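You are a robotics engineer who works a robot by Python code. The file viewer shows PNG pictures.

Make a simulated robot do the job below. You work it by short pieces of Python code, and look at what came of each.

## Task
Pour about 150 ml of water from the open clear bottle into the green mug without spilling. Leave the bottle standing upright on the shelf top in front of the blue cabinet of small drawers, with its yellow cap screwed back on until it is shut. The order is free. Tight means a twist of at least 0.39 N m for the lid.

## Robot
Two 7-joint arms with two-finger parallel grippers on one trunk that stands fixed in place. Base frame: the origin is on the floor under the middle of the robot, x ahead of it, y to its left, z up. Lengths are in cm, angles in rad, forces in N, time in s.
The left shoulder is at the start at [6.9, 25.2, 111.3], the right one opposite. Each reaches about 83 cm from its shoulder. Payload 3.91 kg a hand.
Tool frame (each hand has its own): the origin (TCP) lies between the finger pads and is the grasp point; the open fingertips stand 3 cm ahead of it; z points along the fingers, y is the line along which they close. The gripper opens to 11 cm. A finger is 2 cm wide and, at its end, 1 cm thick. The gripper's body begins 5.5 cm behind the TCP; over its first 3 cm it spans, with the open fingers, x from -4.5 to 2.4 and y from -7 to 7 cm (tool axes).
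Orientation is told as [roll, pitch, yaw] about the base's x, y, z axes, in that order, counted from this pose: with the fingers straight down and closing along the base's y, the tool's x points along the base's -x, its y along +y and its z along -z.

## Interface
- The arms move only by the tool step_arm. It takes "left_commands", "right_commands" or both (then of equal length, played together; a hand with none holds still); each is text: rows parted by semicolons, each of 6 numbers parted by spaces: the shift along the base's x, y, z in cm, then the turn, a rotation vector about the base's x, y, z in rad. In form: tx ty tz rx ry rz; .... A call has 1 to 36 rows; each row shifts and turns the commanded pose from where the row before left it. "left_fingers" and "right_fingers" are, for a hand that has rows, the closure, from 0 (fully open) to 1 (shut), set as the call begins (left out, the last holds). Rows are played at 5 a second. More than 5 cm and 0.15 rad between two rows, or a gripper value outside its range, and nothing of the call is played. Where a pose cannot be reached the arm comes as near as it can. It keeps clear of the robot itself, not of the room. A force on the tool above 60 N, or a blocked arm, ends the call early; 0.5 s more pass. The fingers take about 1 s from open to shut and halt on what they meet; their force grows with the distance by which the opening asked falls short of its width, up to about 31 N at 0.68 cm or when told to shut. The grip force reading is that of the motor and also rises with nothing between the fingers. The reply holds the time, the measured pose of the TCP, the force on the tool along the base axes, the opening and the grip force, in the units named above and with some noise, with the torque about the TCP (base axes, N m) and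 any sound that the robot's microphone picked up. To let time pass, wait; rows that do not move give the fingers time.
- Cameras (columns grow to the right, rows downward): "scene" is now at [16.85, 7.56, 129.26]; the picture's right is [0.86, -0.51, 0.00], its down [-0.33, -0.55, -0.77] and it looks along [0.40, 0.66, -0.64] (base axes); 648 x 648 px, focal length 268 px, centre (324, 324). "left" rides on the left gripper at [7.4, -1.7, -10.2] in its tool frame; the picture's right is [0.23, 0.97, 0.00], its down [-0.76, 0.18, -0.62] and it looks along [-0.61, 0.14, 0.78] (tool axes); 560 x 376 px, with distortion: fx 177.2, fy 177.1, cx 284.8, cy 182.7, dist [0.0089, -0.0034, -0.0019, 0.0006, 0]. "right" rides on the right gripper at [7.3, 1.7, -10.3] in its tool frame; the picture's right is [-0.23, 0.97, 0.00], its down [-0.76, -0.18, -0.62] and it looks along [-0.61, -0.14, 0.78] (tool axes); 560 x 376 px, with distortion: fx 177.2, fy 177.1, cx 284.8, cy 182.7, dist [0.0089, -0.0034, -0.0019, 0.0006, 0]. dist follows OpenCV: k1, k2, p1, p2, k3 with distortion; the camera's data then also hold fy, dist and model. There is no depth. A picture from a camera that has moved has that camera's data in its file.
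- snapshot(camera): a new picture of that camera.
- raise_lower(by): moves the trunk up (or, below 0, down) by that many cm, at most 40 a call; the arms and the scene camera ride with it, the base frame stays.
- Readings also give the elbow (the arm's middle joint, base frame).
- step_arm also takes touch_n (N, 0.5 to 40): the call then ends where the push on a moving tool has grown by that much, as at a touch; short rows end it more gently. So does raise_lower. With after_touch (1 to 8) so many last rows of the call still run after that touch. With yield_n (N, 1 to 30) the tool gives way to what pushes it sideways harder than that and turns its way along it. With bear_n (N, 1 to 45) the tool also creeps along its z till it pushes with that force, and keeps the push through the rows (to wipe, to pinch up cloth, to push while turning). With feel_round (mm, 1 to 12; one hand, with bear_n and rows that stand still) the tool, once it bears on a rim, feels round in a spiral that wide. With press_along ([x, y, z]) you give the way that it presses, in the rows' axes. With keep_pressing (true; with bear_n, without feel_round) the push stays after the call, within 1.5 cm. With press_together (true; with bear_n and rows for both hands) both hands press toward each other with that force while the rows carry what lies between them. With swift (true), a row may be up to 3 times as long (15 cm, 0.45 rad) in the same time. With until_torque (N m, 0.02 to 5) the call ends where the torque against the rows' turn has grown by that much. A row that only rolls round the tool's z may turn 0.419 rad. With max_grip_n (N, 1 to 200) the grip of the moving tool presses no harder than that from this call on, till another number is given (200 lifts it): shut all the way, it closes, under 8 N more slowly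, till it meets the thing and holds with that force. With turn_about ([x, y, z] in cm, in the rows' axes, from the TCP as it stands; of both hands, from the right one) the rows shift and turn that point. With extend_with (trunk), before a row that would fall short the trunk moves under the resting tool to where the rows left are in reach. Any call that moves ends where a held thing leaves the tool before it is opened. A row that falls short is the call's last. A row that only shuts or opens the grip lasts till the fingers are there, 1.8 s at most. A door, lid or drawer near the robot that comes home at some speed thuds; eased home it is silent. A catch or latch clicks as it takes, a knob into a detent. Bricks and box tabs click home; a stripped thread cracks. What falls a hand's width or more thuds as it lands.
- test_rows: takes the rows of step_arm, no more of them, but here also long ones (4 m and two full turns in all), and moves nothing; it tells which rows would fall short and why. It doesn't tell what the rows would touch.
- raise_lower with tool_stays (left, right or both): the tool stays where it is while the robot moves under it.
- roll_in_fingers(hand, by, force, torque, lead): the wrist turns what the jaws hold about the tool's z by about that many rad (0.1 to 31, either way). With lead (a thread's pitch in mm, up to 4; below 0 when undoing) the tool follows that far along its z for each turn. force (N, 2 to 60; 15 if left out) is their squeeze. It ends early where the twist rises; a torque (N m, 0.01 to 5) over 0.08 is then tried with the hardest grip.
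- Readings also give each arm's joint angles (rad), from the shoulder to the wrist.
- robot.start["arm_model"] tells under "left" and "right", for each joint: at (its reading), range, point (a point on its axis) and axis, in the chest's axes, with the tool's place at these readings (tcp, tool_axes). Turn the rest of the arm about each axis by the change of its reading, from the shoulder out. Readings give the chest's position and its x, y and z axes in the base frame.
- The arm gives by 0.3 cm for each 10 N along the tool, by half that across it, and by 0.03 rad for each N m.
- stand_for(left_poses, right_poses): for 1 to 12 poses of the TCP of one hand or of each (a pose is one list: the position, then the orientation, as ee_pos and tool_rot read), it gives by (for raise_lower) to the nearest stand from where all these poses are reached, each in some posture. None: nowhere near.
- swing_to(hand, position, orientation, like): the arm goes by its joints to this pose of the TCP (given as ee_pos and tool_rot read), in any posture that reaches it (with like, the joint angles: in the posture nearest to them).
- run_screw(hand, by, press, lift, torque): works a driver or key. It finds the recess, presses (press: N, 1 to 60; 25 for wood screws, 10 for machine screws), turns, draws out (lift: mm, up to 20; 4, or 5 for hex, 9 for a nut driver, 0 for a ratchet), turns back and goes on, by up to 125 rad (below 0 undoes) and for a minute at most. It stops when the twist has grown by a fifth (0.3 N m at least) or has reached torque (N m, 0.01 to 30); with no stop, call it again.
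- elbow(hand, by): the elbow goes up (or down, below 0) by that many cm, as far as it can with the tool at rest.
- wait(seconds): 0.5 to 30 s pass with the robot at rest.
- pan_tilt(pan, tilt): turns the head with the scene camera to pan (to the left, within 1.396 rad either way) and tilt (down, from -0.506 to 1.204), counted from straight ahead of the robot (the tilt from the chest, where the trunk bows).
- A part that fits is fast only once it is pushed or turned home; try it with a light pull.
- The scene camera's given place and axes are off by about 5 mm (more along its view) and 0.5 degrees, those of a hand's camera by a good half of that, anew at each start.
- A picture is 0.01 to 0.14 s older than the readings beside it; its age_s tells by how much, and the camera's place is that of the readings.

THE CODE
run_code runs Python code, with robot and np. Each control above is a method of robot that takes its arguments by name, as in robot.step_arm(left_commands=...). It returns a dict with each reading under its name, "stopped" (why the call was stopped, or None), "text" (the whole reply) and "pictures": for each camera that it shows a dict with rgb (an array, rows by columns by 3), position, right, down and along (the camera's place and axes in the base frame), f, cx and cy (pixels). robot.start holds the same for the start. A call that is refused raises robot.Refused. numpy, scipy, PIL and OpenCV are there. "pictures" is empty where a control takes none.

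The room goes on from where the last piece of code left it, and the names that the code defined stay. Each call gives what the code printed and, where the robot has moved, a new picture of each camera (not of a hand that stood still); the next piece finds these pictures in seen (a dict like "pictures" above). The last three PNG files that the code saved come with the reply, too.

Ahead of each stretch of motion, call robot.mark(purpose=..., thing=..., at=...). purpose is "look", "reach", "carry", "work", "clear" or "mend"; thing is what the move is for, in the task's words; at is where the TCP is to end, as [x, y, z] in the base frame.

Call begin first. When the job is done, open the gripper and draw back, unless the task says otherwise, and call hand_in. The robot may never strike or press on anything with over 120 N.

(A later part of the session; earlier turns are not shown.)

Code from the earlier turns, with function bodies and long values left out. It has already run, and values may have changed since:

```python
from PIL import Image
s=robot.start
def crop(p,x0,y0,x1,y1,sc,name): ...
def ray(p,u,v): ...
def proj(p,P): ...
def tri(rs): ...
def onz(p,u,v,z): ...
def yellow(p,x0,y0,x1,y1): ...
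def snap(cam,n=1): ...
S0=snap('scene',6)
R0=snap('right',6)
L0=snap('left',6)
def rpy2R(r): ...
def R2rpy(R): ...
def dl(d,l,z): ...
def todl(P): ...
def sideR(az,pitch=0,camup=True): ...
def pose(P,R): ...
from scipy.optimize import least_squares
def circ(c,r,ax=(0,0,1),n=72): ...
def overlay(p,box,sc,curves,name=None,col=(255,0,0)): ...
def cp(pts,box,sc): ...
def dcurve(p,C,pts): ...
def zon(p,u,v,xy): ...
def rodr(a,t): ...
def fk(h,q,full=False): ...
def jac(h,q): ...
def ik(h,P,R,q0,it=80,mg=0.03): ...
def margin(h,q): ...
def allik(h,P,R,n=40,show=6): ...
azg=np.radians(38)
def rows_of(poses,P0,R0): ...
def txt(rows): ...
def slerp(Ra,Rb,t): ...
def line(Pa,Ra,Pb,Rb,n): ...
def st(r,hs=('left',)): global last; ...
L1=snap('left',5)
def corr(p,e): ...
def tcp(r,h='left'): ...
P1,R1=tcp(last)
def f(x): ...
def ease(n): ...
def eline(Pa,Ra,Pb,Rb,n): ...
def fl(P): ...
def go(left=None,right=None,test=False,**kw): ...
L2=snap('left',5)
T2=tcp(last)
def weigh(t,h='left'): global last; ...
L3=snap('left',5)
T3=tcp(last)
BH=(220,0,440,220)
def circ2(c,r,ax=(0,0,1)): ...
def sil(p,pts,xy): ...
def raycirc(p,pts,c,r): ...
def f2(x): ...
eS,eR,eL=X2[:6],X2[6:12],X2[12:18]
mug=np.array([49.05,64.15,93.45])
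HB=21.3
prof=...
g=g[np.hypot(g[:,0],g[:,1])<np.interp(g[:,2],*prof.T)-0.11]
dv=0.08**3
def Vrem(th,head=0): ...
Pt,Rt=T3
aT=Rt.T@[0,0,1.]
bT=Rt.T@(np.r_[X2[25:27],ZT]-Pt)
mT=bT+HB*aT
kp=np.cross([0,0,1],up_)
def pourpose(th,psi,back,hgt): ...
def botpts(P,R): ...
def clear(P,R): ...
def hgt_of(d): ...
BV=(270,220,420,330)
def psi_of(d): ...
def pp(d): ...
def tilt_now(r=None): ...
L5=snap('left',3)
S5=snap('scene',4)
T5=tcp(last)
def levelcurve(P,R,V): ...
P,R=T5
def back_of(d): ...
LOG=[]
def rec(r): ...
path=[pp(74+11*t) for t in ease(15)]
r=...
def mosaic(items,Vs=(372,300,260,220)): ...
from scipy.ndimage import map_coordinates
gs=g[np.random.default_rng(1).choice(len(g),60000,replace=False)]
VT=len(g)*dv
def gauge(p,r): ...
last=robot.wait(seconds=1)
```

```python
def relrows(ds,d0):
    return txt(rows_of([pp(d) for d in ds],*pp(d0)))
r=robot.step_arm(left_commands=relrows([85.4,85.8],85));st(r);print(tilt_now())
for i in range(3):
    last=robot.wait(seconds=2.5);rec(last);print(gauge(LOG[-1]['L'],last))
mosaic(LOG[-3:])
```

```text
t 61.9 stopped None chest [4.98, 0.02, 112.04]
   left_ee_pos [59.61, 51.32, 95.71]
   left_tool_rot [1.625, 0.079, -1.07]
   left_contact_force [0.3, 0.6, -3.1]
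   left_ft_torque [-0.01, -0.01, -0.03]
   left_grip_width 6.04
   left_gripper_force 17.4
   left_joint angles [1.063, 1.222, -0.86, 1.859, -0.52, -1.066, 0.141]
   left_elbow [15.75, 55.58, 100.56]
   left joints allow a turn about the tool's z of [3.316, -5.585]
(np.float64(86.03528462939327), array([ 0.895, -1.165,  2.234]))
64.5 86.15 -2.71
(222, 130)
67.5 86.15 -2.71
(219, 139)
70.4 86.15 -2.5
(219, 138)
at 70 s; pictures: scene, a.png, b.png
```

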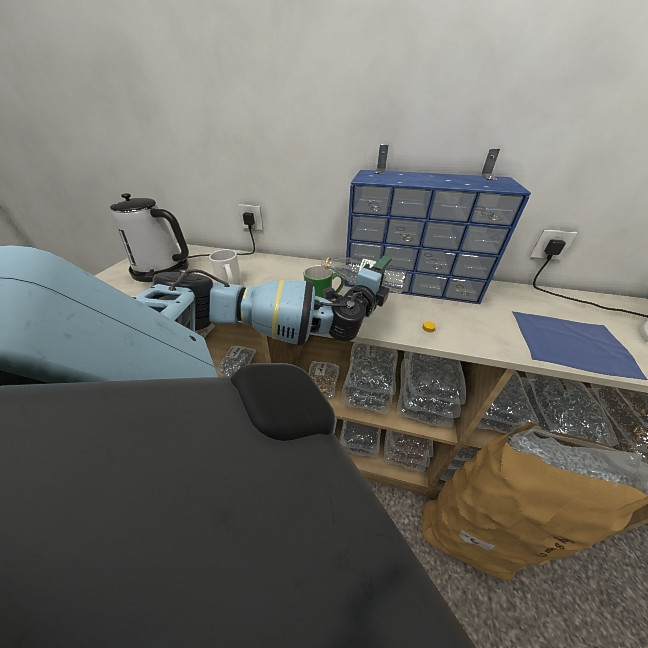

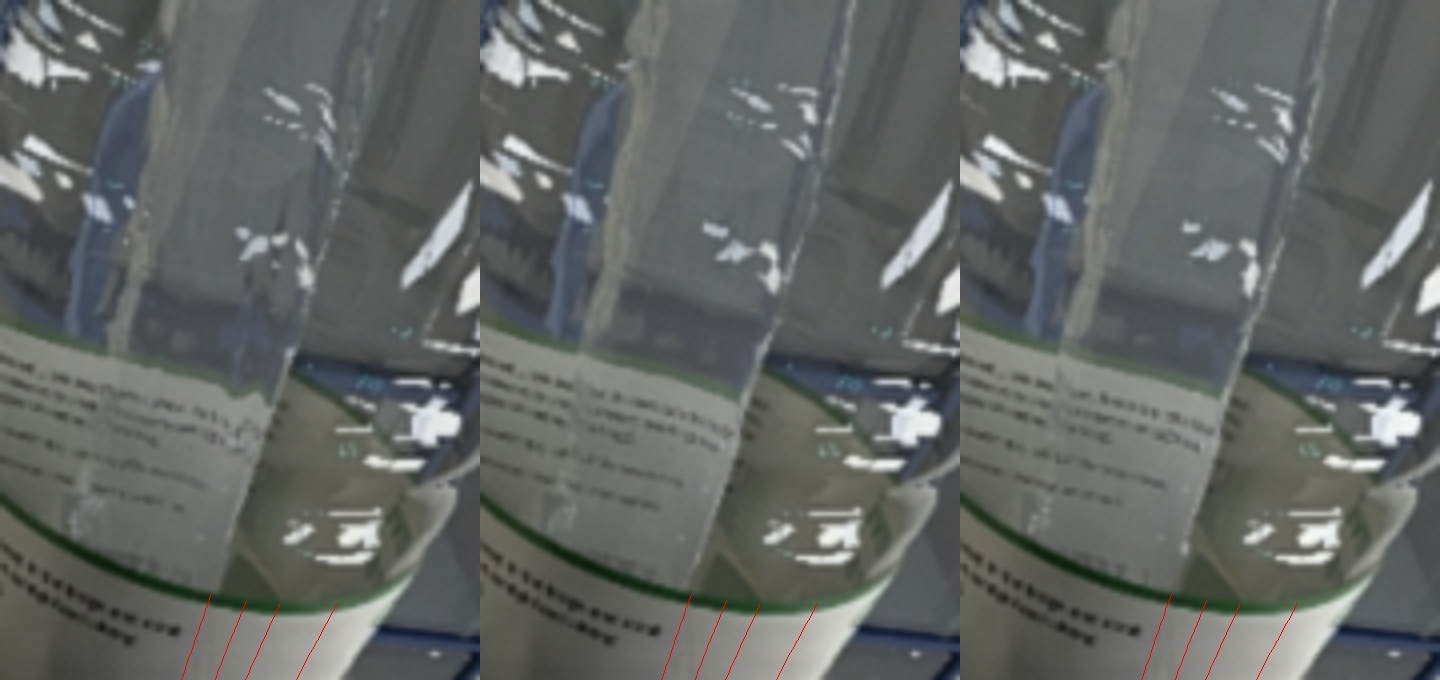

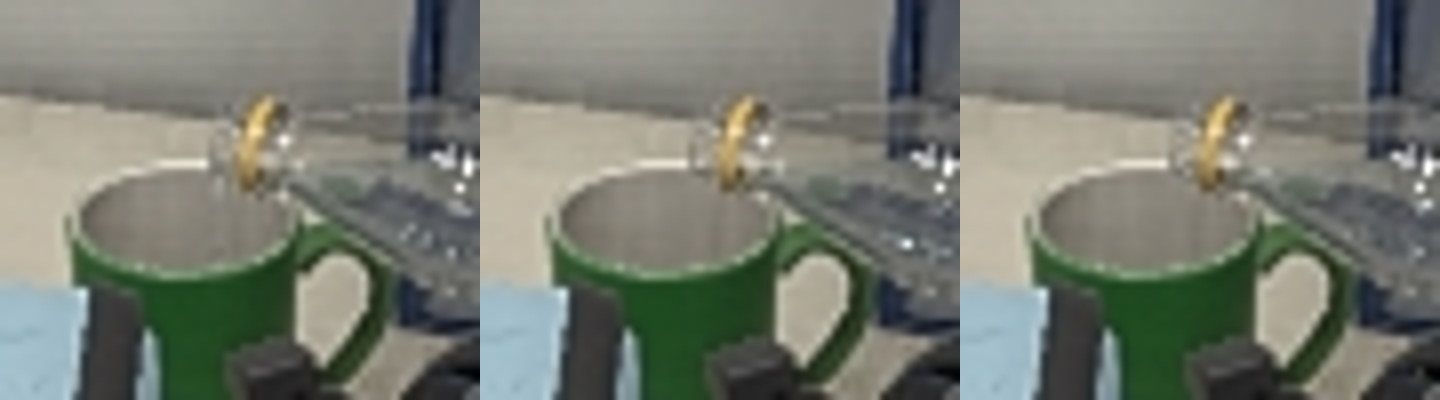

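```python
def cam_in_tool(p,T):
    P,R=T;return R.T@(np.array(p['position'])-P),R.T@np.stack([p['right'],p['down'],p['along']],1)
for p,T in [(L2,T2),(L3,T3),(L5,T5)]+[(a['L'],tcp(a['r'])) for a in LOG]:
    c,M=cam_in_tool(p,T);print(c,M[:,2],M[:,0])
F2=weigh(10)
L6=snap('left',3);T6=tcp(last)
crop(L6,*BH,5,'a.png')
```

```text
[  7.363  -1.682 -10.263] [-0.609  0.143  0.78 ] [ 0.227  0.974 -0.002]
[  7.435  -1.616 -10.072] [-0.605  0.14   0.784] [0.228 0.974 0.002]
[  7.366  -1.672 -10.345] [-0.606  0.144  0.783] [ 0.229  0.974 -0.002]
[  7.417  -1.746 -10.199] [-0.606  0.139  0.783] [0.226 0.974 0.002]
[  7.408  -1.745 -10.204] [-0.606  0.139  0.783] [0.226 0.974 0.001]
[  7.409  -1.736 -10.204] [-0.606  0.139  0.783] [0.225 0.974 0.002]
[  7.418  -1.737 -10.199] [-0.606  0.139  0.783] [0.225 0.974 0.002]
[  7.39   -1.925 -10.216] [-0.604  0.139  0.784] [0.225 0.974 0.001]
[  7.39   -1.925 -10.216] [-0.604  0.139  0.784] [0.225 0.974 0.001]
[  7.39   -1.925 -10.216] [-0.604  0.139  0.784] [0.225 0.974 0.001]
mean left [0.04, -0.04, -2.46] t 80.4 {}
at 80 s; pictures: scene, a.png
```

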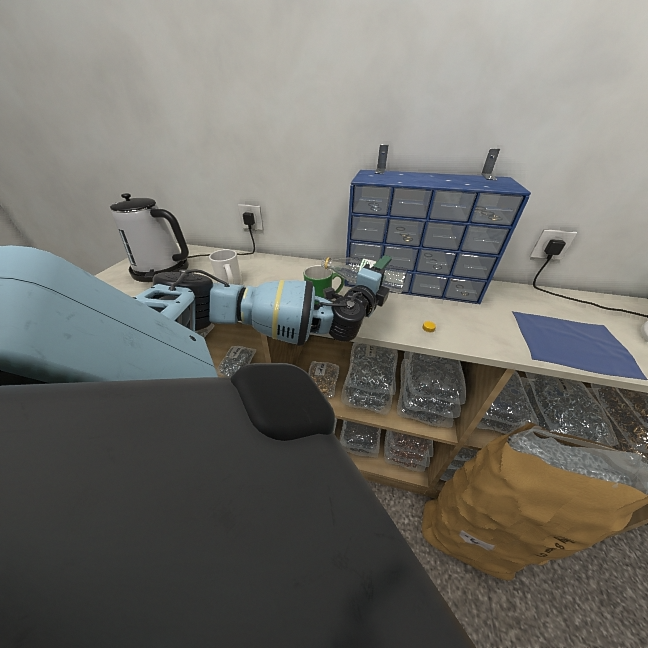

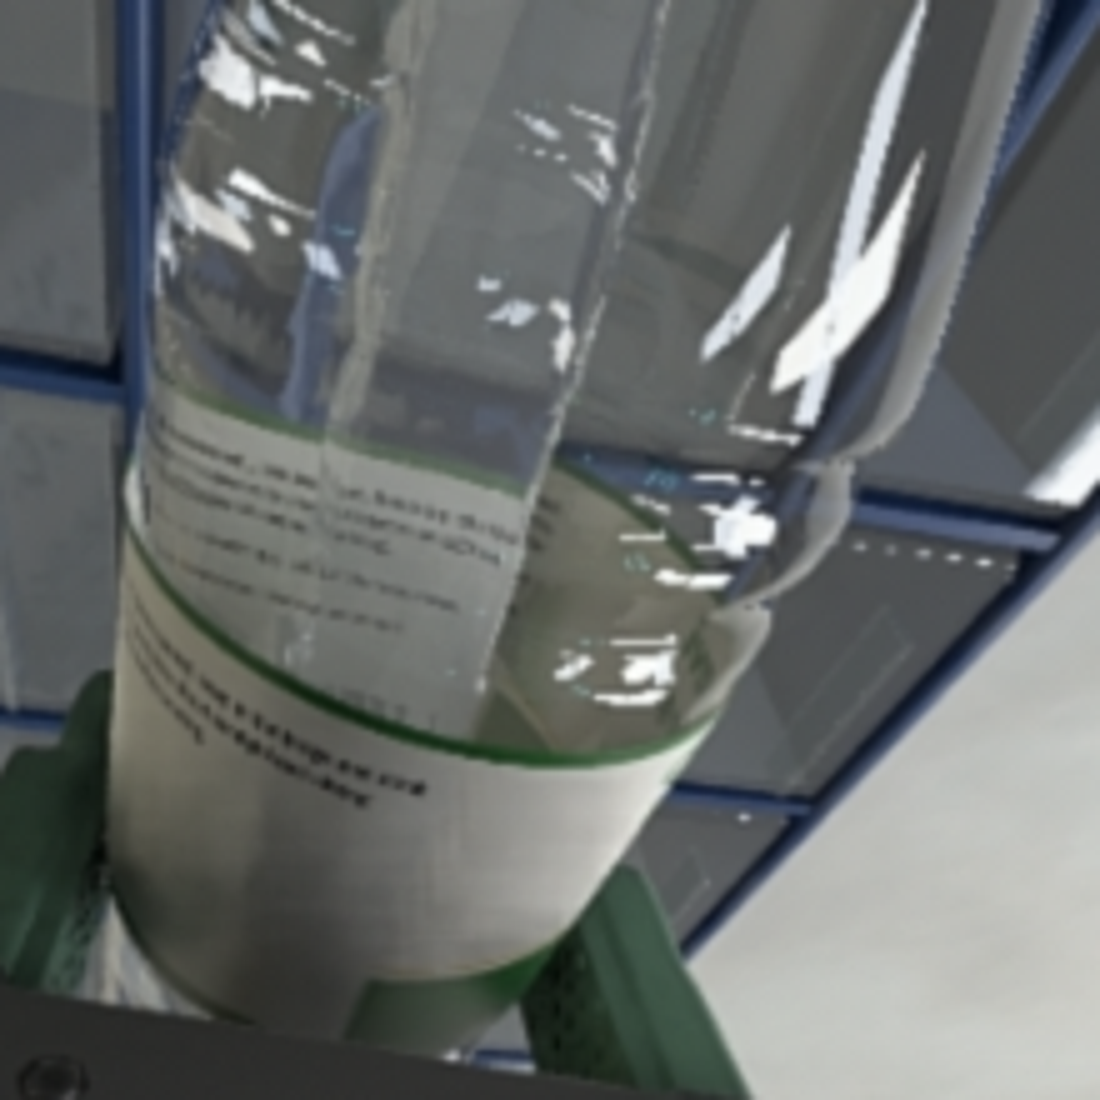

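```python
cts=[cam_in_tool(p,T) for p,T in [(L0,tcp(s)),(L1,(P1,R1)),(L2,T2),(L3,T3),(L5,T5),(LOG[0]['L'],tcp(LOG[0]['r'])),(L6,T6)]]
cL=np.mean([c for c,M in cts],0);U,_,Vt=np.linalg.svd(np.mean([M for c,M in cts],0));ML=U@Vt;print(cL,ML)
def fixcam(p,T,c=None,M=None):
    c=cL if c is None else c;M=ML if M is None else M
    q=dict(p);P,R=T;q['position']=P+R@c;q['right'],q['down'],q['along']=(R@M).T;return q
def rT(T): return {'left_ee_pos':T[0],'left_tool_rot':R2rpy(T[1])}
# bottle in the tool frame, from the label edge and the outline
I=(np.zeros(3),np.eye(3));Lt=corr(fixcam(L3,I),eL)
l2_3=cp([(130,535),(170,592),(240,657),(330,704),(440,745),(560,762),(650,752),(712,724)],BH,5)
l1_3=cp([(115,905),(148,955),(190,992),(245,1022)],BH,5)
def fb(x):
    a=np.array([1,x[3],x[4]]);a/=np.linalg.norm(a);c=x[:3]
    return np.r_[dcurve(Lt,circ2(c,3.246,a),l2_3),dcurve(Lt,circ2(c-4.84*a,3.246,a),l1_3),(a-aT)[1:]*100]
o=least_squares(fb,np.r_[bT+11.2*aT,0,-.2]);print(o.x,bT+11.215*aT,np.abs(o.fun).max())
print(gauge(fixcam(L5,T5),rT(T5)),[gauge(fixcam(a['L'],tcp(a['r'])),a['r'])[0] for a in LOG],gauge(fixcam(L6,T6),rT(T6)))
bT_old=bT.copy();bT=o.x[:3]-11.215*aT
print(gauge(fixcam(L5,T5),rT(T5)),[gauge(fixcam(a['L'],tcp(a['r'])),a['r'])[0] for a in LOG],gauge(fixcam(L6,T6),rT(T6)))
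```

```text
[  7.369  -1.741 -10.214] [[ 0.227 -0.762 -0.606]
 [ 0.974  0.178  0.141]
 [ 0.    -0.622  0.783]]
[ 4.823  0.125 -0.756  0.005 -0.209] [ 4.954  0.029 -0.852] 0.9590790526306198
(371, 92) [335, 412, 287, 262, 242, 239, 239] (239, 141)
(369, 93) [327, 404, 281, 255, 236, 231, 233] (233, 136)
at 80 s; pictures: none, as the robot has not moved
```

```python
r=robot.step_arm(left_commands=relrows([86.2,86.6],85.8));st(r);print(tilt_now())
cut=False
for i in range(6):
    last=robot.wait(seconds=0.7);rec(last);V=gauge(fixcam(LOG[-1]['L'],tcp(last)),last);print(V)
    if V[0]<212:
        r=robot.step_arm(left_commands=relrows([84,81,79],86.6));st(r);cut=True;break
F3=weigh(10)
L7=snap('left',3);T7=tcp(last);print(gauge(fixcam(L7,T7),last),cut)
```

```text
t 81.0 stopped None chest [4.98, 0.01, 112.04]
   left_ee_pos [59.44, 51.43, 95.78]
   left_tool_rot [1.628, 0.071, -1.071]
   left_contact_force [-0.7, -0.2, -2.4]
   left_ft_torque [-0.05, -0.02, 0.02]
   left_grip_width 6.04
   left_gripper_force 17.4
   left_joint angles [1.061, 1.223, -0.857, 1.862, -0.524, -1.068, 0.152]
   left_elbow [15.55, 55.69, 100.73]
   left joints allow a turn about the tool's z of [3.316, -5.585]
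(np.float64(86.51864655397686), array([ 0.739, -1.045,  2.176]))
81.8 86.52 -2.53
(223, 118)
83.0 86.52 -2.43
(221, 127)
84.1 86.52 -2.81
(223, 123)
85.2 86.52 -2.24
(221, 123)
86.3 86.52 -2.3
(220, 124)
87.5 86.52 -2.39
(220, 120)
mean left [0.02, -0.03, -2.43] t 97.6 {}
(220, 117) False
at 98 s; pictures: scene
```

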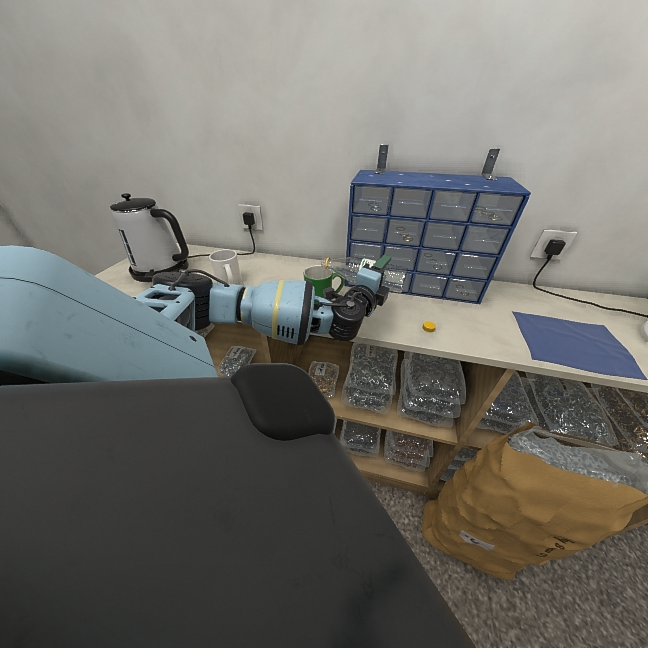

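```python
r=robot.step_arm(left_commands=relrows([86.95],86.6));st(r);print(tilt_now())
last=robot.wait(seconds=2);rec(last);print(gauge(fixcam(LOG[-1]['L'],tcp(last)),last))
F4=weigh(10)
L7=snap('left',3);T7=tcp(last);print(gauge(fixcam(L7,T7),last))
```

```text
t 98.0 stopped None chest [4.98, 0.02, 112.04]
   left_ee_pos [59.54, 51.24, 95.81]
   left_tool_rot [1.633, 0.06, -1.068]
   left_contact_force [-0.3, 0.0, -2.7]
   left_ft_torque [-0.05, -0.04, 0.0]
   left_grip_width 6.04
   left_gripper_force 17.2
   left_joint angles [1.059, 1.222, -0.853, 1.862, -0.527, -1.068, 0.161]
   left_elbow [15.77, 55.61, 100.73]
   left joints allow a turn about the tool's z of [3.316, -5.585]
(np.float64(87.19326563672986), array([ 0.808, -1.264,  2.028]))
100.1 86.97 -2.39
(214, 119)
mean left [-0.05, -0.02, -2.16] t 110.5 {}
(208, 117)
at 111 s; pictures: scene
```

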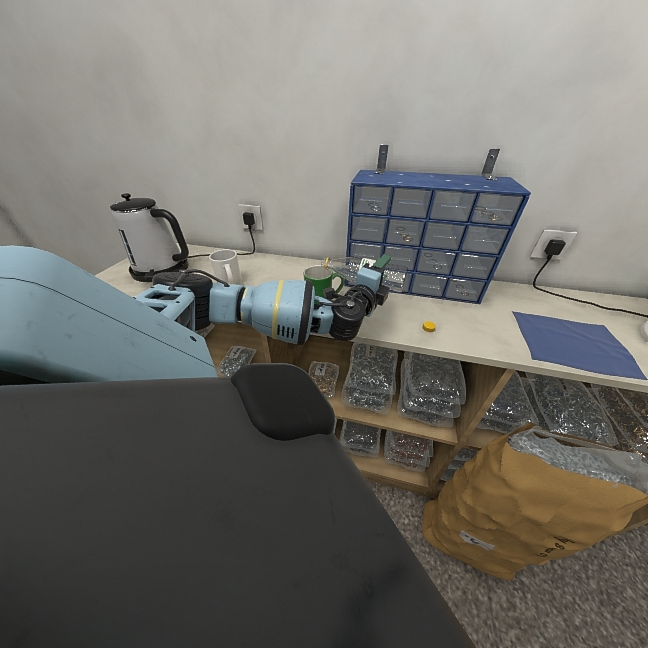

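```python
fp=onz(R0,163,118,0);print(fp,zon(R0,118,135,fp[:2]))
zt2=zon(R0,118,135,fp[:2])[2]
print([onz(R0,u,v,zt2) for u,v in[(116,197),(118,20),(0,162)]],'sack',onz(S0,560,460,55),onz(R0,305,160,55))
Hxy=np.array([54,15.]);HZ=86.0
RLh=rodr([0,0,1],np.radians(-45)-azg)@Rt;PLh=np.r_[Hxy,HZ]-RLh@bT
print('left handover');allik('left',PLh,RLh,25,3)
RRh=sideR(np.radians(82),0.0,True);PRh=np.r_[Hxy,HZ+10.6]
print('right handover');sol=allik('right',PRh,RRh,25,4)
print('right pre');sol=allik('right',PRh-13*RRh[:,2],RRh,25,4)
for yaw in [-90,0,90,180]:
    print('cap',yaw);allik('left',np.r_[Hxy,HZ+23.3],rpy2R([0,0,np.radians(yaw)]),20,3)
```

```text
[ 58.974 -95.356   0.   ] [ 54.569 -96.193  40.13 ]
[array([  93.894, -135.435,   40.13 ]), array([ 14.938, -58.437,  40.13 ]), array([  52.643, -182.755,   40.13 ])] sack [88.073  2.683 55.   ] [84.856  2.774 55.   ]
left handover
   [ 1.6   1.07 -1.5   2.09 -0.27 -0.25 -1.62] m 0.42 elb [ 23.  53. 103.]
   [ 0.67  0.26 -0.06  2.09 -2.14  1.   -0.53] m 0.42 elb [15. 33. 80.]
   [ 0.9   0.83 -0.6   2.09 -2.24  0.46  0.04] m 0.42 elb [18. 49. 90.]
right handover
   [ 1.83  0.27 -1.66  1.47  0.49  0.27 -2.31] m 0.67 elb [ 39. -31. 103.]
   [ 1.46  0.21 -1.14  1.47 -1.07  0.4  -1.11] m 0.61 elb [ 35. -29.  93.]
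   [ 2.    0.24 -1.9   1.47  1.05  0.4  -2.7 ] m 0.3 elb [ 40. -30. 107.]
   [ 1.   -0.37 -0.23  1.47 -2.    1.2  -1.07] m 0.03 elb [ 24. -12.  85.]
right pre
   [ 1.35  0.55 -1.03  1.74 -0.94  0.5  -1.17] m 0.78 elb [ 30. -40.  93.]
   [ 1.98  0.61 -1.89  1.74  0.76  0.44 -2.52] m 0.49 elb [ 35. -42. 108.]
   [ 1.91  0.63 -1.78  1.74 -2.57 -0.39  0.76] m 0.3 elb [ 35. -42. 106.]
   [ 0.91 -0.37  0.09  1.74 -2.    1.59 -1.05] m 0.03 elb [ 22. -13.  84.]
cap -90
   [ 2.54  0.5  -1.75  1.48  1.97 -1.66 -0.61] m 0.35 elb [ 34.  38. 124.]
   [ 2.21  0.47 -1.24  1.48  1.66 -1.97 -0.53] m 0.04 elb [ 37.  38. 116.]
cap 0
   [ 2.26  0.49 -1.32  1.48  1.71 -1.92  1.04] m 0.09 elb [ 37.  38. 118.]
   [ 2.2   0.47 -1.23  1.48 -1.49  1.98 -2.1 ] m 0.03 elb [ 37.  38. 116.]
cap 90
   [ 2.63  0.48 -1.88  1.48 -1.08  1.58 -0.64] m 0.34 elb [ 33.  38. 127.]
   [ 2.83  0.38 -2.21  1.48  2.3  -1.4   2.37] m 0.13 elb [ 31.  35. 132.]
   [ 2.2   0.47 -1.23  1.48 -1.49  1.98 -0.53] m 0.03 elb [ 37.  38. 116.]
cap 180
   [ 2.89  0.33 -2.32  1.48 -0.75  1.34  0.74] m 0.07 elb [ 30.  34. 133.]
   [ 2.23  0.48 -1.27  1.48 -1.46  1.95  1.04] m 0.06 elb [ 37.  38. 117.]
   [ 2.21  0.47 -1.24  1.48  1.66 -1.97 -2.1 ] m 0.04 elb [ 37.  38. 116.]
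at 111 s; pictures: none, as the robot has not moved
```

```python
Hxy=np.array([55,13.]);HZ=85.5;HR=11.7
azL=np.radians(-60);azR=np.radians(93)
RLh=rodr([0,0,1],azL-azg)@Rt;PLh=np.r_[Hxy,HZ]-RLh@bT
RRh=sideR(azR,0.0,True);PRh=np.r_[Hxy,HZ+HR];PRpre=PRh-11*RRh[:,2]
sm=lambda x:3*np.clip(x,0,1)**2-2*np.clip(x,0,1)**3
Pa,Ra=tcp(last);Pr,Rr=tcp(last,'right')
qR0=np.array(last['right_joint angles']);qR1,e=ik('right',PRpre,RRh,[1.6,0.55,-1.3,1.6,-0.6,0.6,-1.5]);print(qR1,e,fk('right',qR1,True)[2][3])
pathL=[];pathR=[];N=36
for i in range(1,N+1):
    t=i/N;th=np.radians(87)*(1-sm(t/0.6));c=sm((t-0.28)/0.72)
    P=Pa+(PLh-Pa)*c;P[2]=Pa[2]+(PLh[2]-Pa[2])*sm((t-0.4)/0.6)
    pathL.append((P,rodr([0,0,1],(azL-azg)*c)@rodr(kp,th)@rodr([0,0,1],psi_of(87)*(1-sm(t/0.6)))@Rt))
    w=sm((t-0.15)/0.85);Pq,Rq=fk('right',qR0+(qR1-qR0)*w)
    Rq=slerp(np.eye(3),Rr@fk('right',qR0)[1].T,1-w)@Rq
    Pl=Pr+(PRpre-Pr)*w
    pathR.append((Pl,Rq))
    if i%4==0:print(i,P.round(1),{k:float(v) for k,v in clear(*pathL[-1]).items()},Pq.round(0),Pl.round(0),Rq[:,2].round(2))
for ps,T in((pathL,(Pa,Ra)),(pathR,(Pr,Rr))):
    rw=rows_of(ps,*T);print(np.linalg.norm(rw[:,:3],axis=1).max(),np.linalg.norm(rw[:,3:],axis=1).max())
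go(pathL,pathR,test=True)
```

```text
[ 1.577  0.487 -1.212  1.425 -0.485  0.774 -1.518] 0.0004991590760411239 [ 34.234 -38.273  97.345]
4 [59.5 51.2 95.8] {'mug': 3.3, 'gm': 9.4, 'tb': 8.1, 'tg': 4.0, 'cab': 7.7} [ 43.   2. 124.] [ 43.   2. 124.] [ 0. -0. -1.]
8 [59.5 51.2 95.8] {'mug': 5.9, 'gm': 7.4, 'tb': 6.7, 'tg': 4.0, 'cab': 7.8} [ 43.   2. 123.] [ 43.   2. 123.] [-0.03  0.03 -1.  ]
12 [59.5 50.6 95.8] {'mug': 8.8, 'gm': 6.4, 'tb': 5.5, 'tg': 5.0, 'cab': 8.3} [ 44.   3. 120.] [ 45.   2. 121.] [-0.15  0.18 -0.97]
16 [58.9 46.2 95.8] {'mug': 13.5, 'gm': 10.0, 'tb': 5.2, 'tg': 6.9, 'cab': 11.2} [ 46.   4. 116.] [ 47.   2. 116.] [-0.33  0.41 -0.85]
20 [58.1 38.8 95.2] {'mug': 19.9, 'gm': 15.3, 'tb': 5.0, 'tg': 7.9, 'cab': 16.4} [ 47.   5. 112.] [ 49.   2. 111.] [-0.44  0.65 -0.62]
24 [57.  30.1 94.2] {'mug': 28.0, 'gm': 20.0, 'tb': 4.0, 'tg': 7.0, 'cab': 23.1} [ 50.   5. 108.] [ 51.   2. 106.] [-0.42  0.84 -0.34]
28 [56.  21.9 93.1] {'mug': 35.9, 'gm': 25.8, 'tb': 2.9, 'tg': 5.9, 'cab': 28.6} [ 53.   4. 103.] [ 53.   2. 102.] [-0.27  0.95 -0.13]
32 [55.3 15.7 92.2] {'mug': 41.9, 'gm': 31.5, 'tb': 2.1, 'tg': 5.1, 'cab': 31.1} [55.  3. 99.] [55.  2. 98.] [-0.12  0.99 -0.03]
36 [55.  13.2 91.8] {'mug': 44.3, 'gm': 34.0, 'tb': 1.7, 'tg': 4.7, 'cab': 31.9} [56.  2. 97.] [56.  2. 97.] [-0.05  1.   -0.  ]
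2.2267995584604274 0.10792976067485213
1.4403900384528898 0.10542203603020425
every row is in reach
at 111 s; pictures: scene
```

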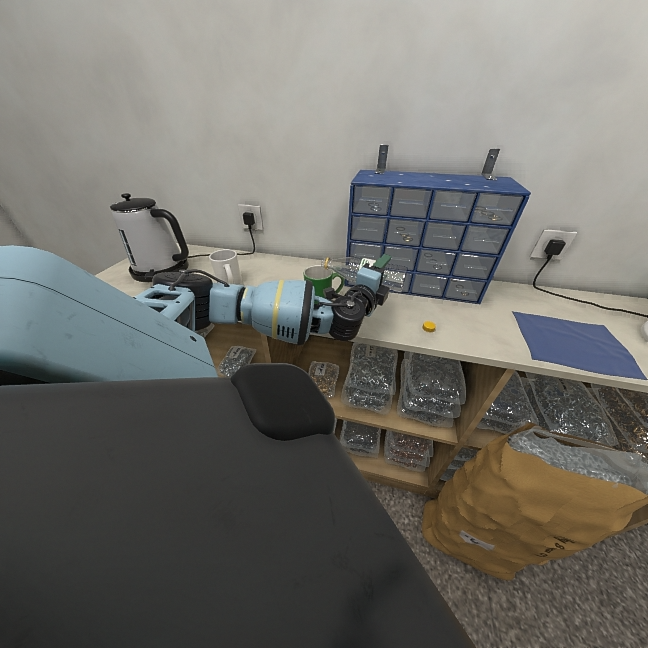

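```python
robot.mark(purpose='look',thing='place for holding the bottle',at=fl(Pa))
r=robot.pan_tilt(pan=0.3,tilt=0.689);st(r,())
```

```text
t 112.0 stopped None chest [4.98, 0.01, 112.04]
at 112 s; pictures: scene
```

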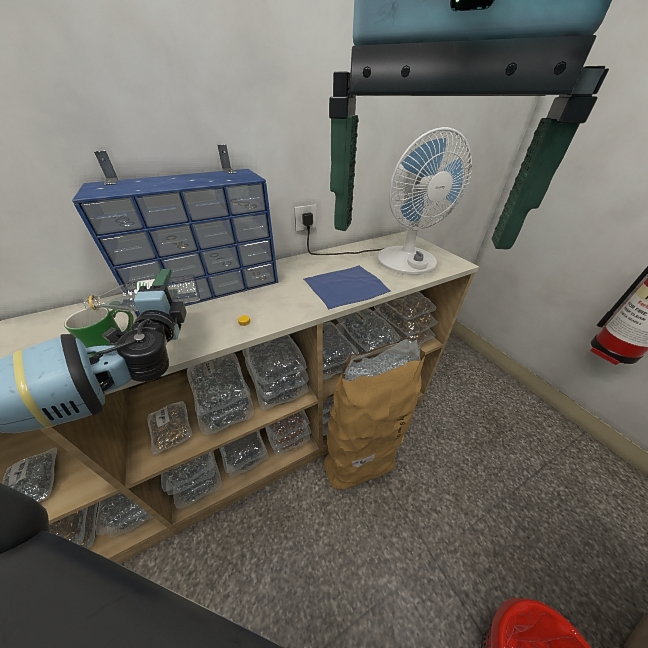

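```python
o1,d1=ray(R0,117,20);_,d2=ray(R0,115,195);n=np.cross(d1,d2)
o2,d3=ray(L0,11,45);Q=o2+d3*((o1-o2)@n)/(d3@n);print('table edge',Q)
S8=snap('scene',3)
assert Q[2]<75
robot.mark(purpose='carry',thing='open clear bottle',at=fl(PLh))
r=go(pathL,pathR,right_fingers=0.18)
L9=snap('left',3);R9=snap('right',4);S9=snap('scene',4);T9L=tcp(last);T9R=tcp(last,'right')
P,R=T9L
cv=[circ(P+R@(bT+h*aT),rr,R@aT) for h,rr in[(0.4,2.9),(6.38,3.25),(11.2,3.25),(19.95,1.6),(21.3,1.25)]]
overlay(R9,(140,0,440,260),4,cv,'a.png')
overlay(corr(S9,eS),(260,240,500,420),5,cv,'b.png')
crop(S9,20,250,280,400,5,'c.png')
```

```text
table edge [ 29.916 -29.586  90.104]
Traceback (most recent call last):
  File "code31", line 5, in <module>
    assert Q[2]<75
           ^^^^^^^
AssertionError
at 112 s; pictures: none, as the robot has not moved
```

```python
robot.mark(purpose='look',thing='table beside the right elbow',at=fl(Pa))
r=robot.pan_tilt(pan=-0.4,tilt=0.75);st(r,())
S8b=snap('scene',2)
crop(R0,0,0,240,220,4,'a.png');crop(L0,0,0,200,200,4,'b.png')
```

```text
t 113.5 stopped None chest [4.98, 0.01, 112.04]
at 114 s; pictures: scene, a.png, b.png
```

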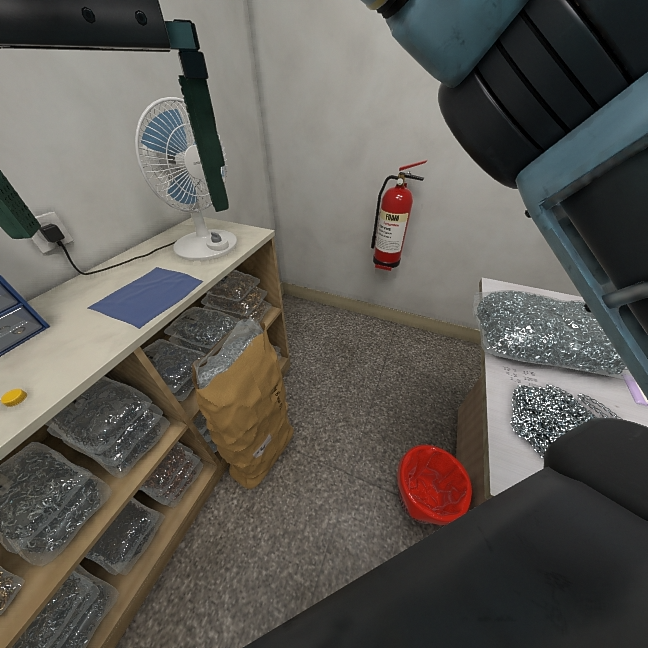

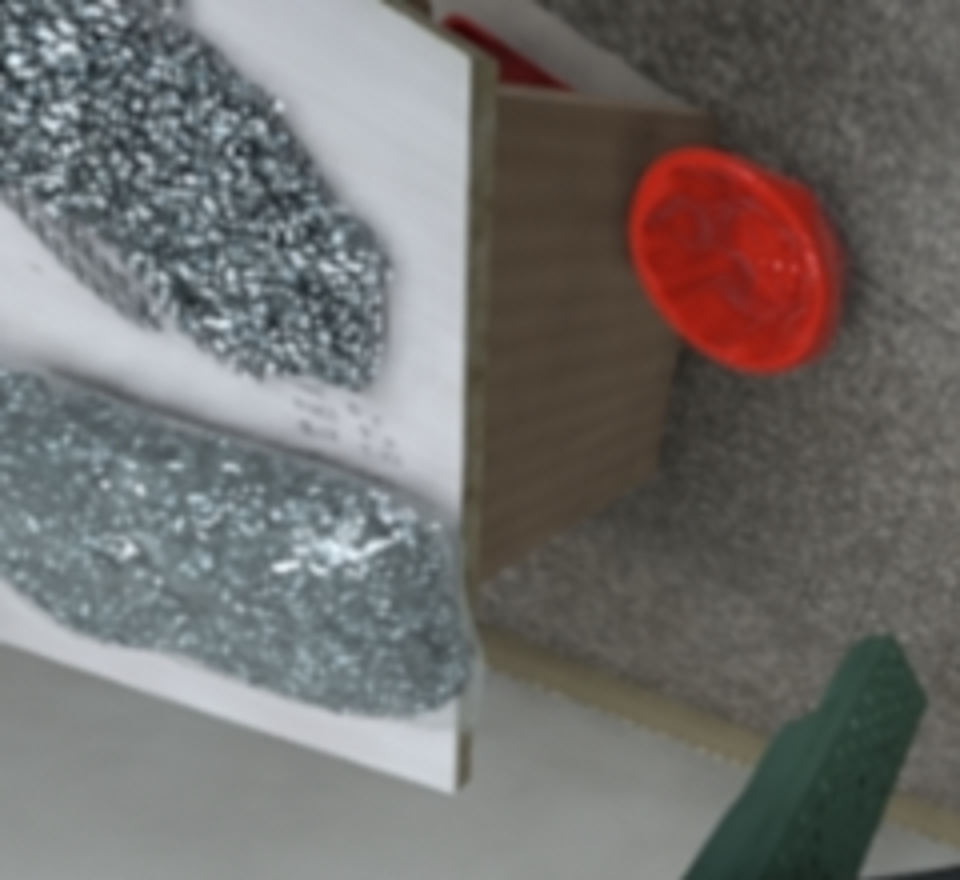

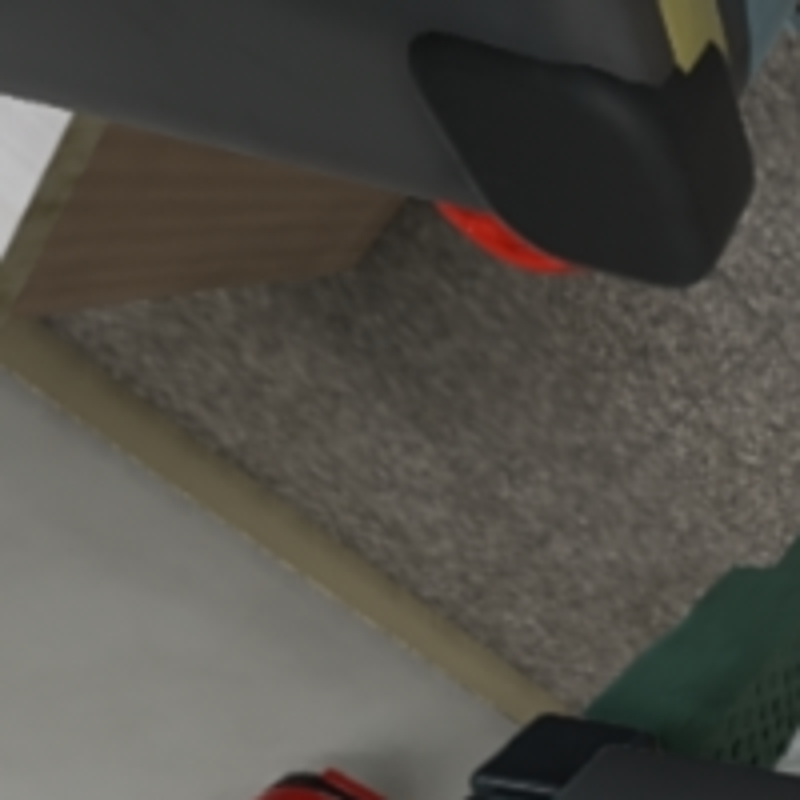

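```python
Q,e=tri([ray(S8b,482.3,277.5),ray(R0,113.3,197.8)]);print(Q,e)
print([onz(R0,u,v,Q[2]) for u,v in[(117.5,14),(95,0),(96,70),(50,10)]],onz(R0,178,28,0),zon(R0,124,22,onz(R0,178,28,0)[:2]))
print(tri([ray(S8b,514,387),ray(R0,92,97)]))
```

```text
[ 72.148 -85.328  75.791] [0.6, 0.6]
[array([ 21.872, -34.188,  75.791]), array([ 18.671, -37.404,  75.791]), array([ 30.022, -49.078,  75.791]), array([ 17.477, -49.35 ,  75.791])] [ 16.7   -54.308   0.   ] [ 16.714 -54.313  43.698]
(array([ 35.448, -56.811,  75.85 ]), [0.38, 0.38])
at 114 s; pictures: none, as the robot has not moved
```

```python
robot.mark(purpose='look',thing='place for holding the bottle',at=fl(Pa))
r=robot.pan_tilt(pan=0.3,tilt=0.689);st(r,())
robot.mark(purpose='carry',thing='open clear bottle',at=fl(PLh))
r=go(pathL,pathR,right_fingers=0.18)
L9=snap('left',3);R9=snap('right',4);S9=snap('scene',4);T9L=tcp(last);T9R=tcp(last,'right')
P,R=T9L
cv=[circ(P+R@(bT+h*aT),rr,R@aT) for h,rr in[(0.4,2.9),(6.38,3.25),(11.2,3.25),(19.95,1.6),(21.3,1.25)]]
overlay(R9,(140,0,440,260),4,cv,'a.png')
overlay(corr(S9,eS),(260,240,500,420),5,cv,'b.png')
crop(S9,20,250,280,400,5,'c.png')
```

```text
t 115.0 stopped None chest [4.98, 0.02, 112.04]
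t 122.6 stopped None chest [5.22, -0.02, 112.33]
   left_ee_pos [54.96, 13.28, 91.84]
   left_tool_rot [0.036, 1.368, 2.123]
   left_contact_force [-0.6, -0.6, -2.4]
   left_ft_torque [0.03, 0.0, 0.0]
   left_grip_width 6.04
   left_gripper_force 17.2
   left_joint angles [1.677, 1.004, -1.555, 1.904, -0.108, 0.119, -1.791]
   left_elbow [25.57, 51.76, 103.25]
   right_ee_pos [55.66, 1.88, 97.19]
   right_tool_rot [-1.603, 1.568, -3.124]
   right_contact_force [0.0, -0.3, -0.5]
   right_ft_torque [0.0, 0.02, 0.02]
   right_grip_width 9.01
   right_gripper_force 0.0
   right_joint angles [1.536, 0.475, -1.152, 1.428, -0.56, 0.789, -1.471]
   right_elbow [34.14, -38.02, 96.55]
   left joints allow a turn about the tool's z of [2.269, -6.109]
   right joints allow a turn about the tool's z of [5.411, -1.745]
at 123 s; pictures: scene, right, left, a.png, b.png, c.png
```

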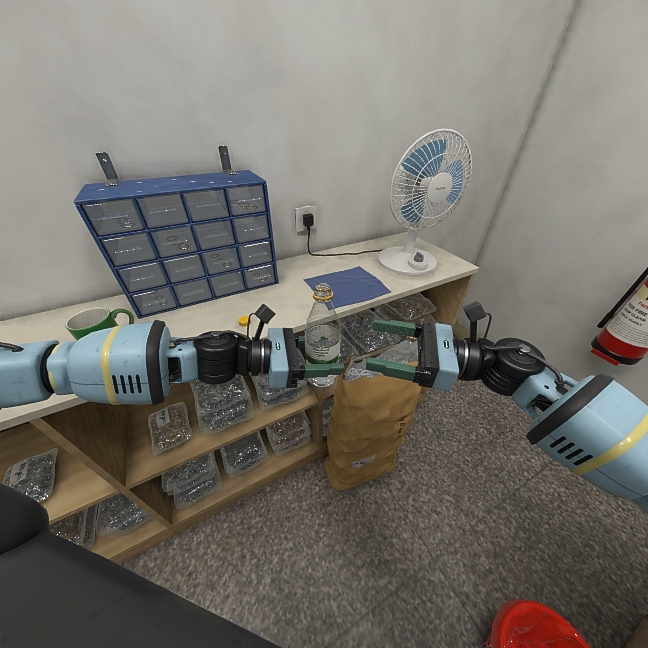

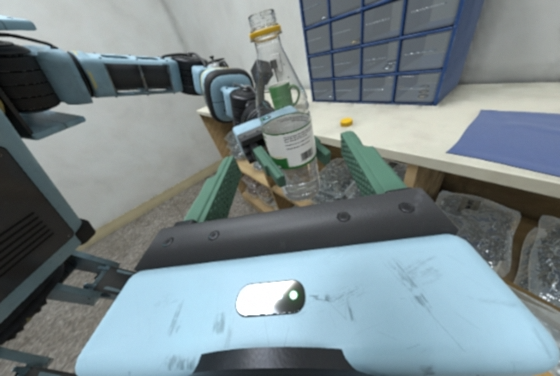

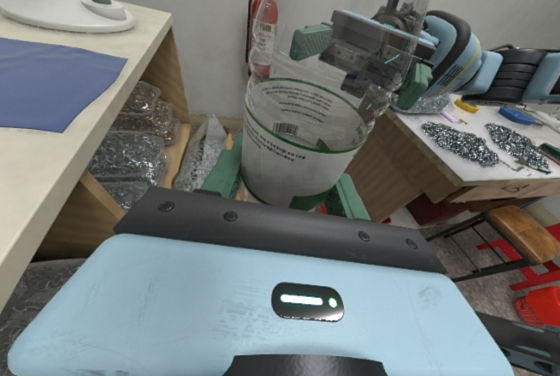

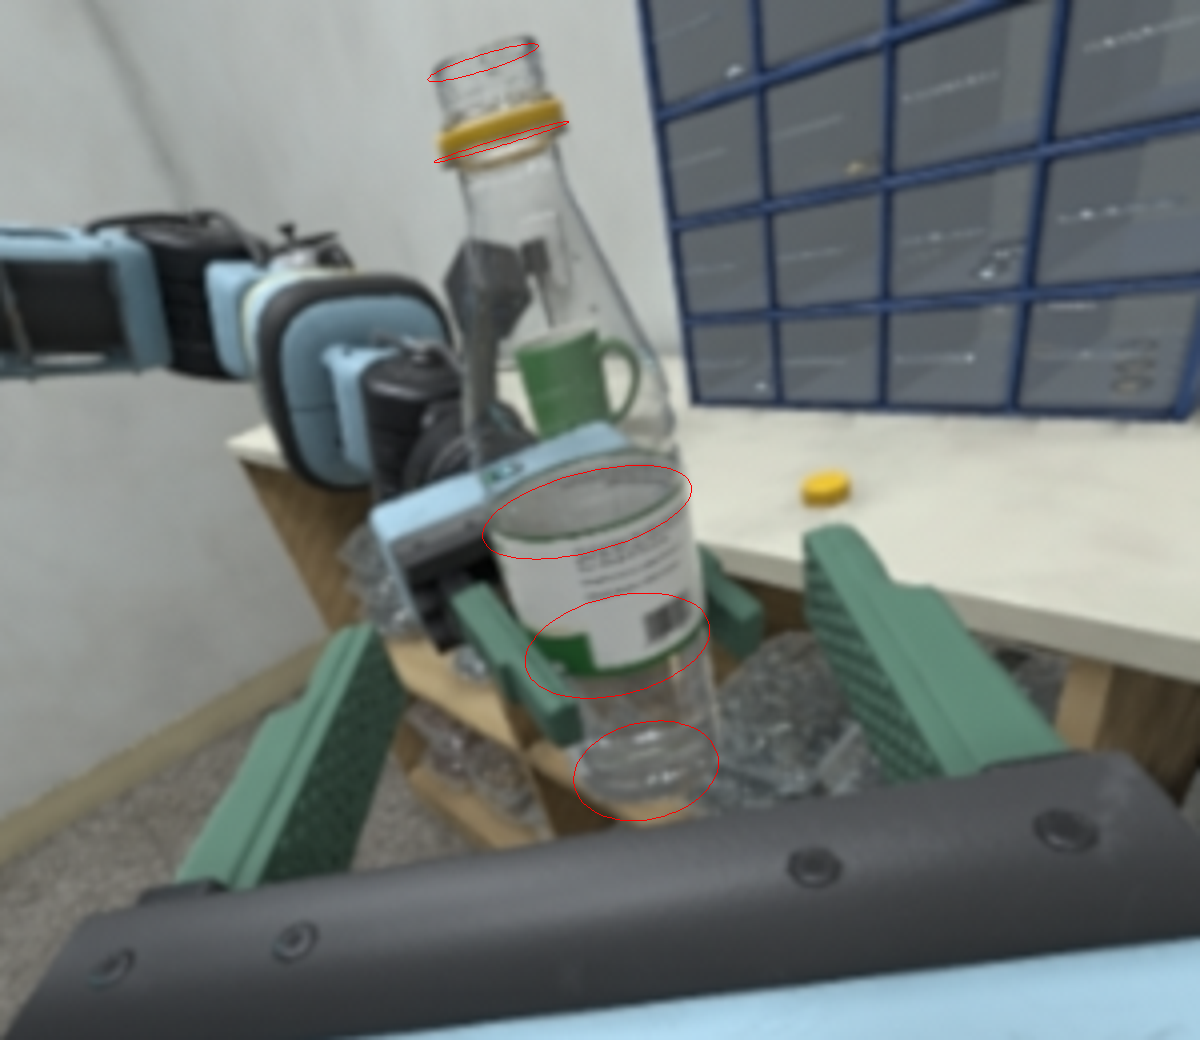

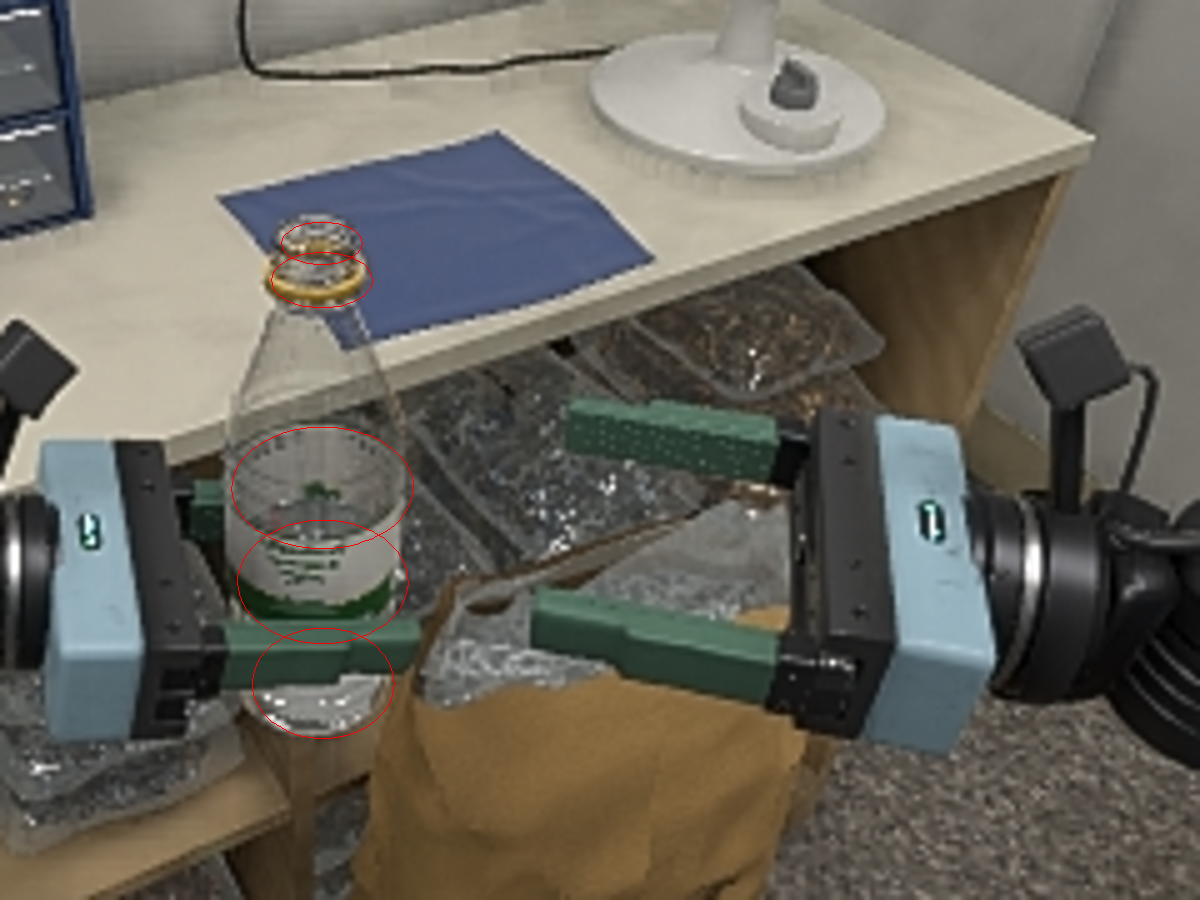

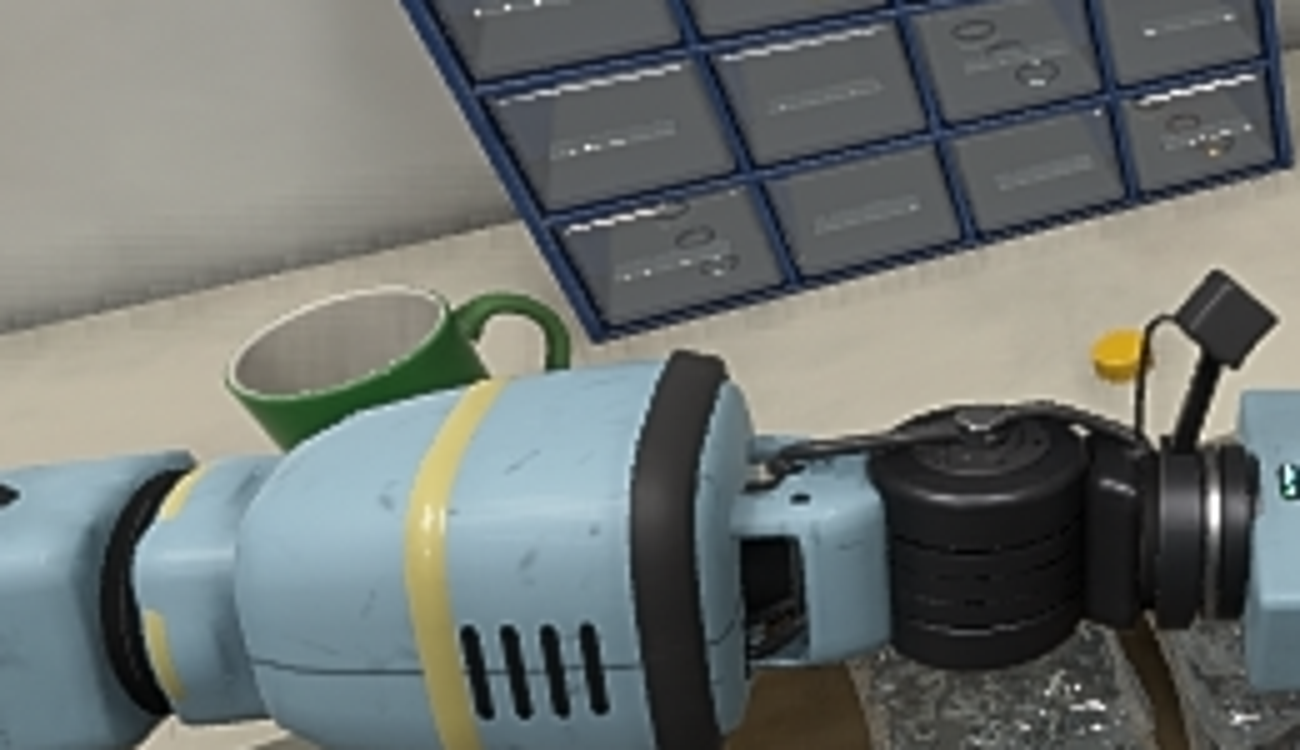

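```python
P,R=tcp(last);HR=11.5
PRh=P+R@(bT+HR*aT);print(PRh,R@aT)
Pr,Rr=tcp(last,'right')
robot.mark(purpose='reach',thing='open clear bottle',at=fl(PRh))
r=go(None,eline(Pr,Rr,PRh,RRh,10))
L10=snap('left',2);R10=snap('right',4);T10R=tcp(last,'right');T10L=tcp(last)
P,R=T10L
cv=[circ(P+R@(bT+h*aT),rr,R@aT) for h,rr in[(6.38,3.25),(11.2,3.25),(19.95,1.6),(21.3,1.25)]]
overlay(R10,(140,0,440,260),4,cv,'a.png')
```

```text
[54.997 13.035 97.002] [0.005 0.001 1.   ]
t 124.9 stopped None chest [5.23, -0.01, 112.29]
   right_ee_pos [55.01, 13.23, 96.94]
   right_tool_rot [-1.178, 1.569, -2.698]
   right_contact_force [-0.6, -0.7, -0.6]
   right_ft_torque [0.0, 0.0, 0.0]
   right_grip_width 9.01
   right_gripper_force 0.0
   right_joint angles [1.583, 0.222, -1.229, 1.299, -0.609, 0.649, -1.459]
   right_elbow [36.7, -29.5, 96.67]
   right joints allow a turn about the tool's z of [5.411, -1.745]
at 125 s; pictures: scene, right, a.png
```

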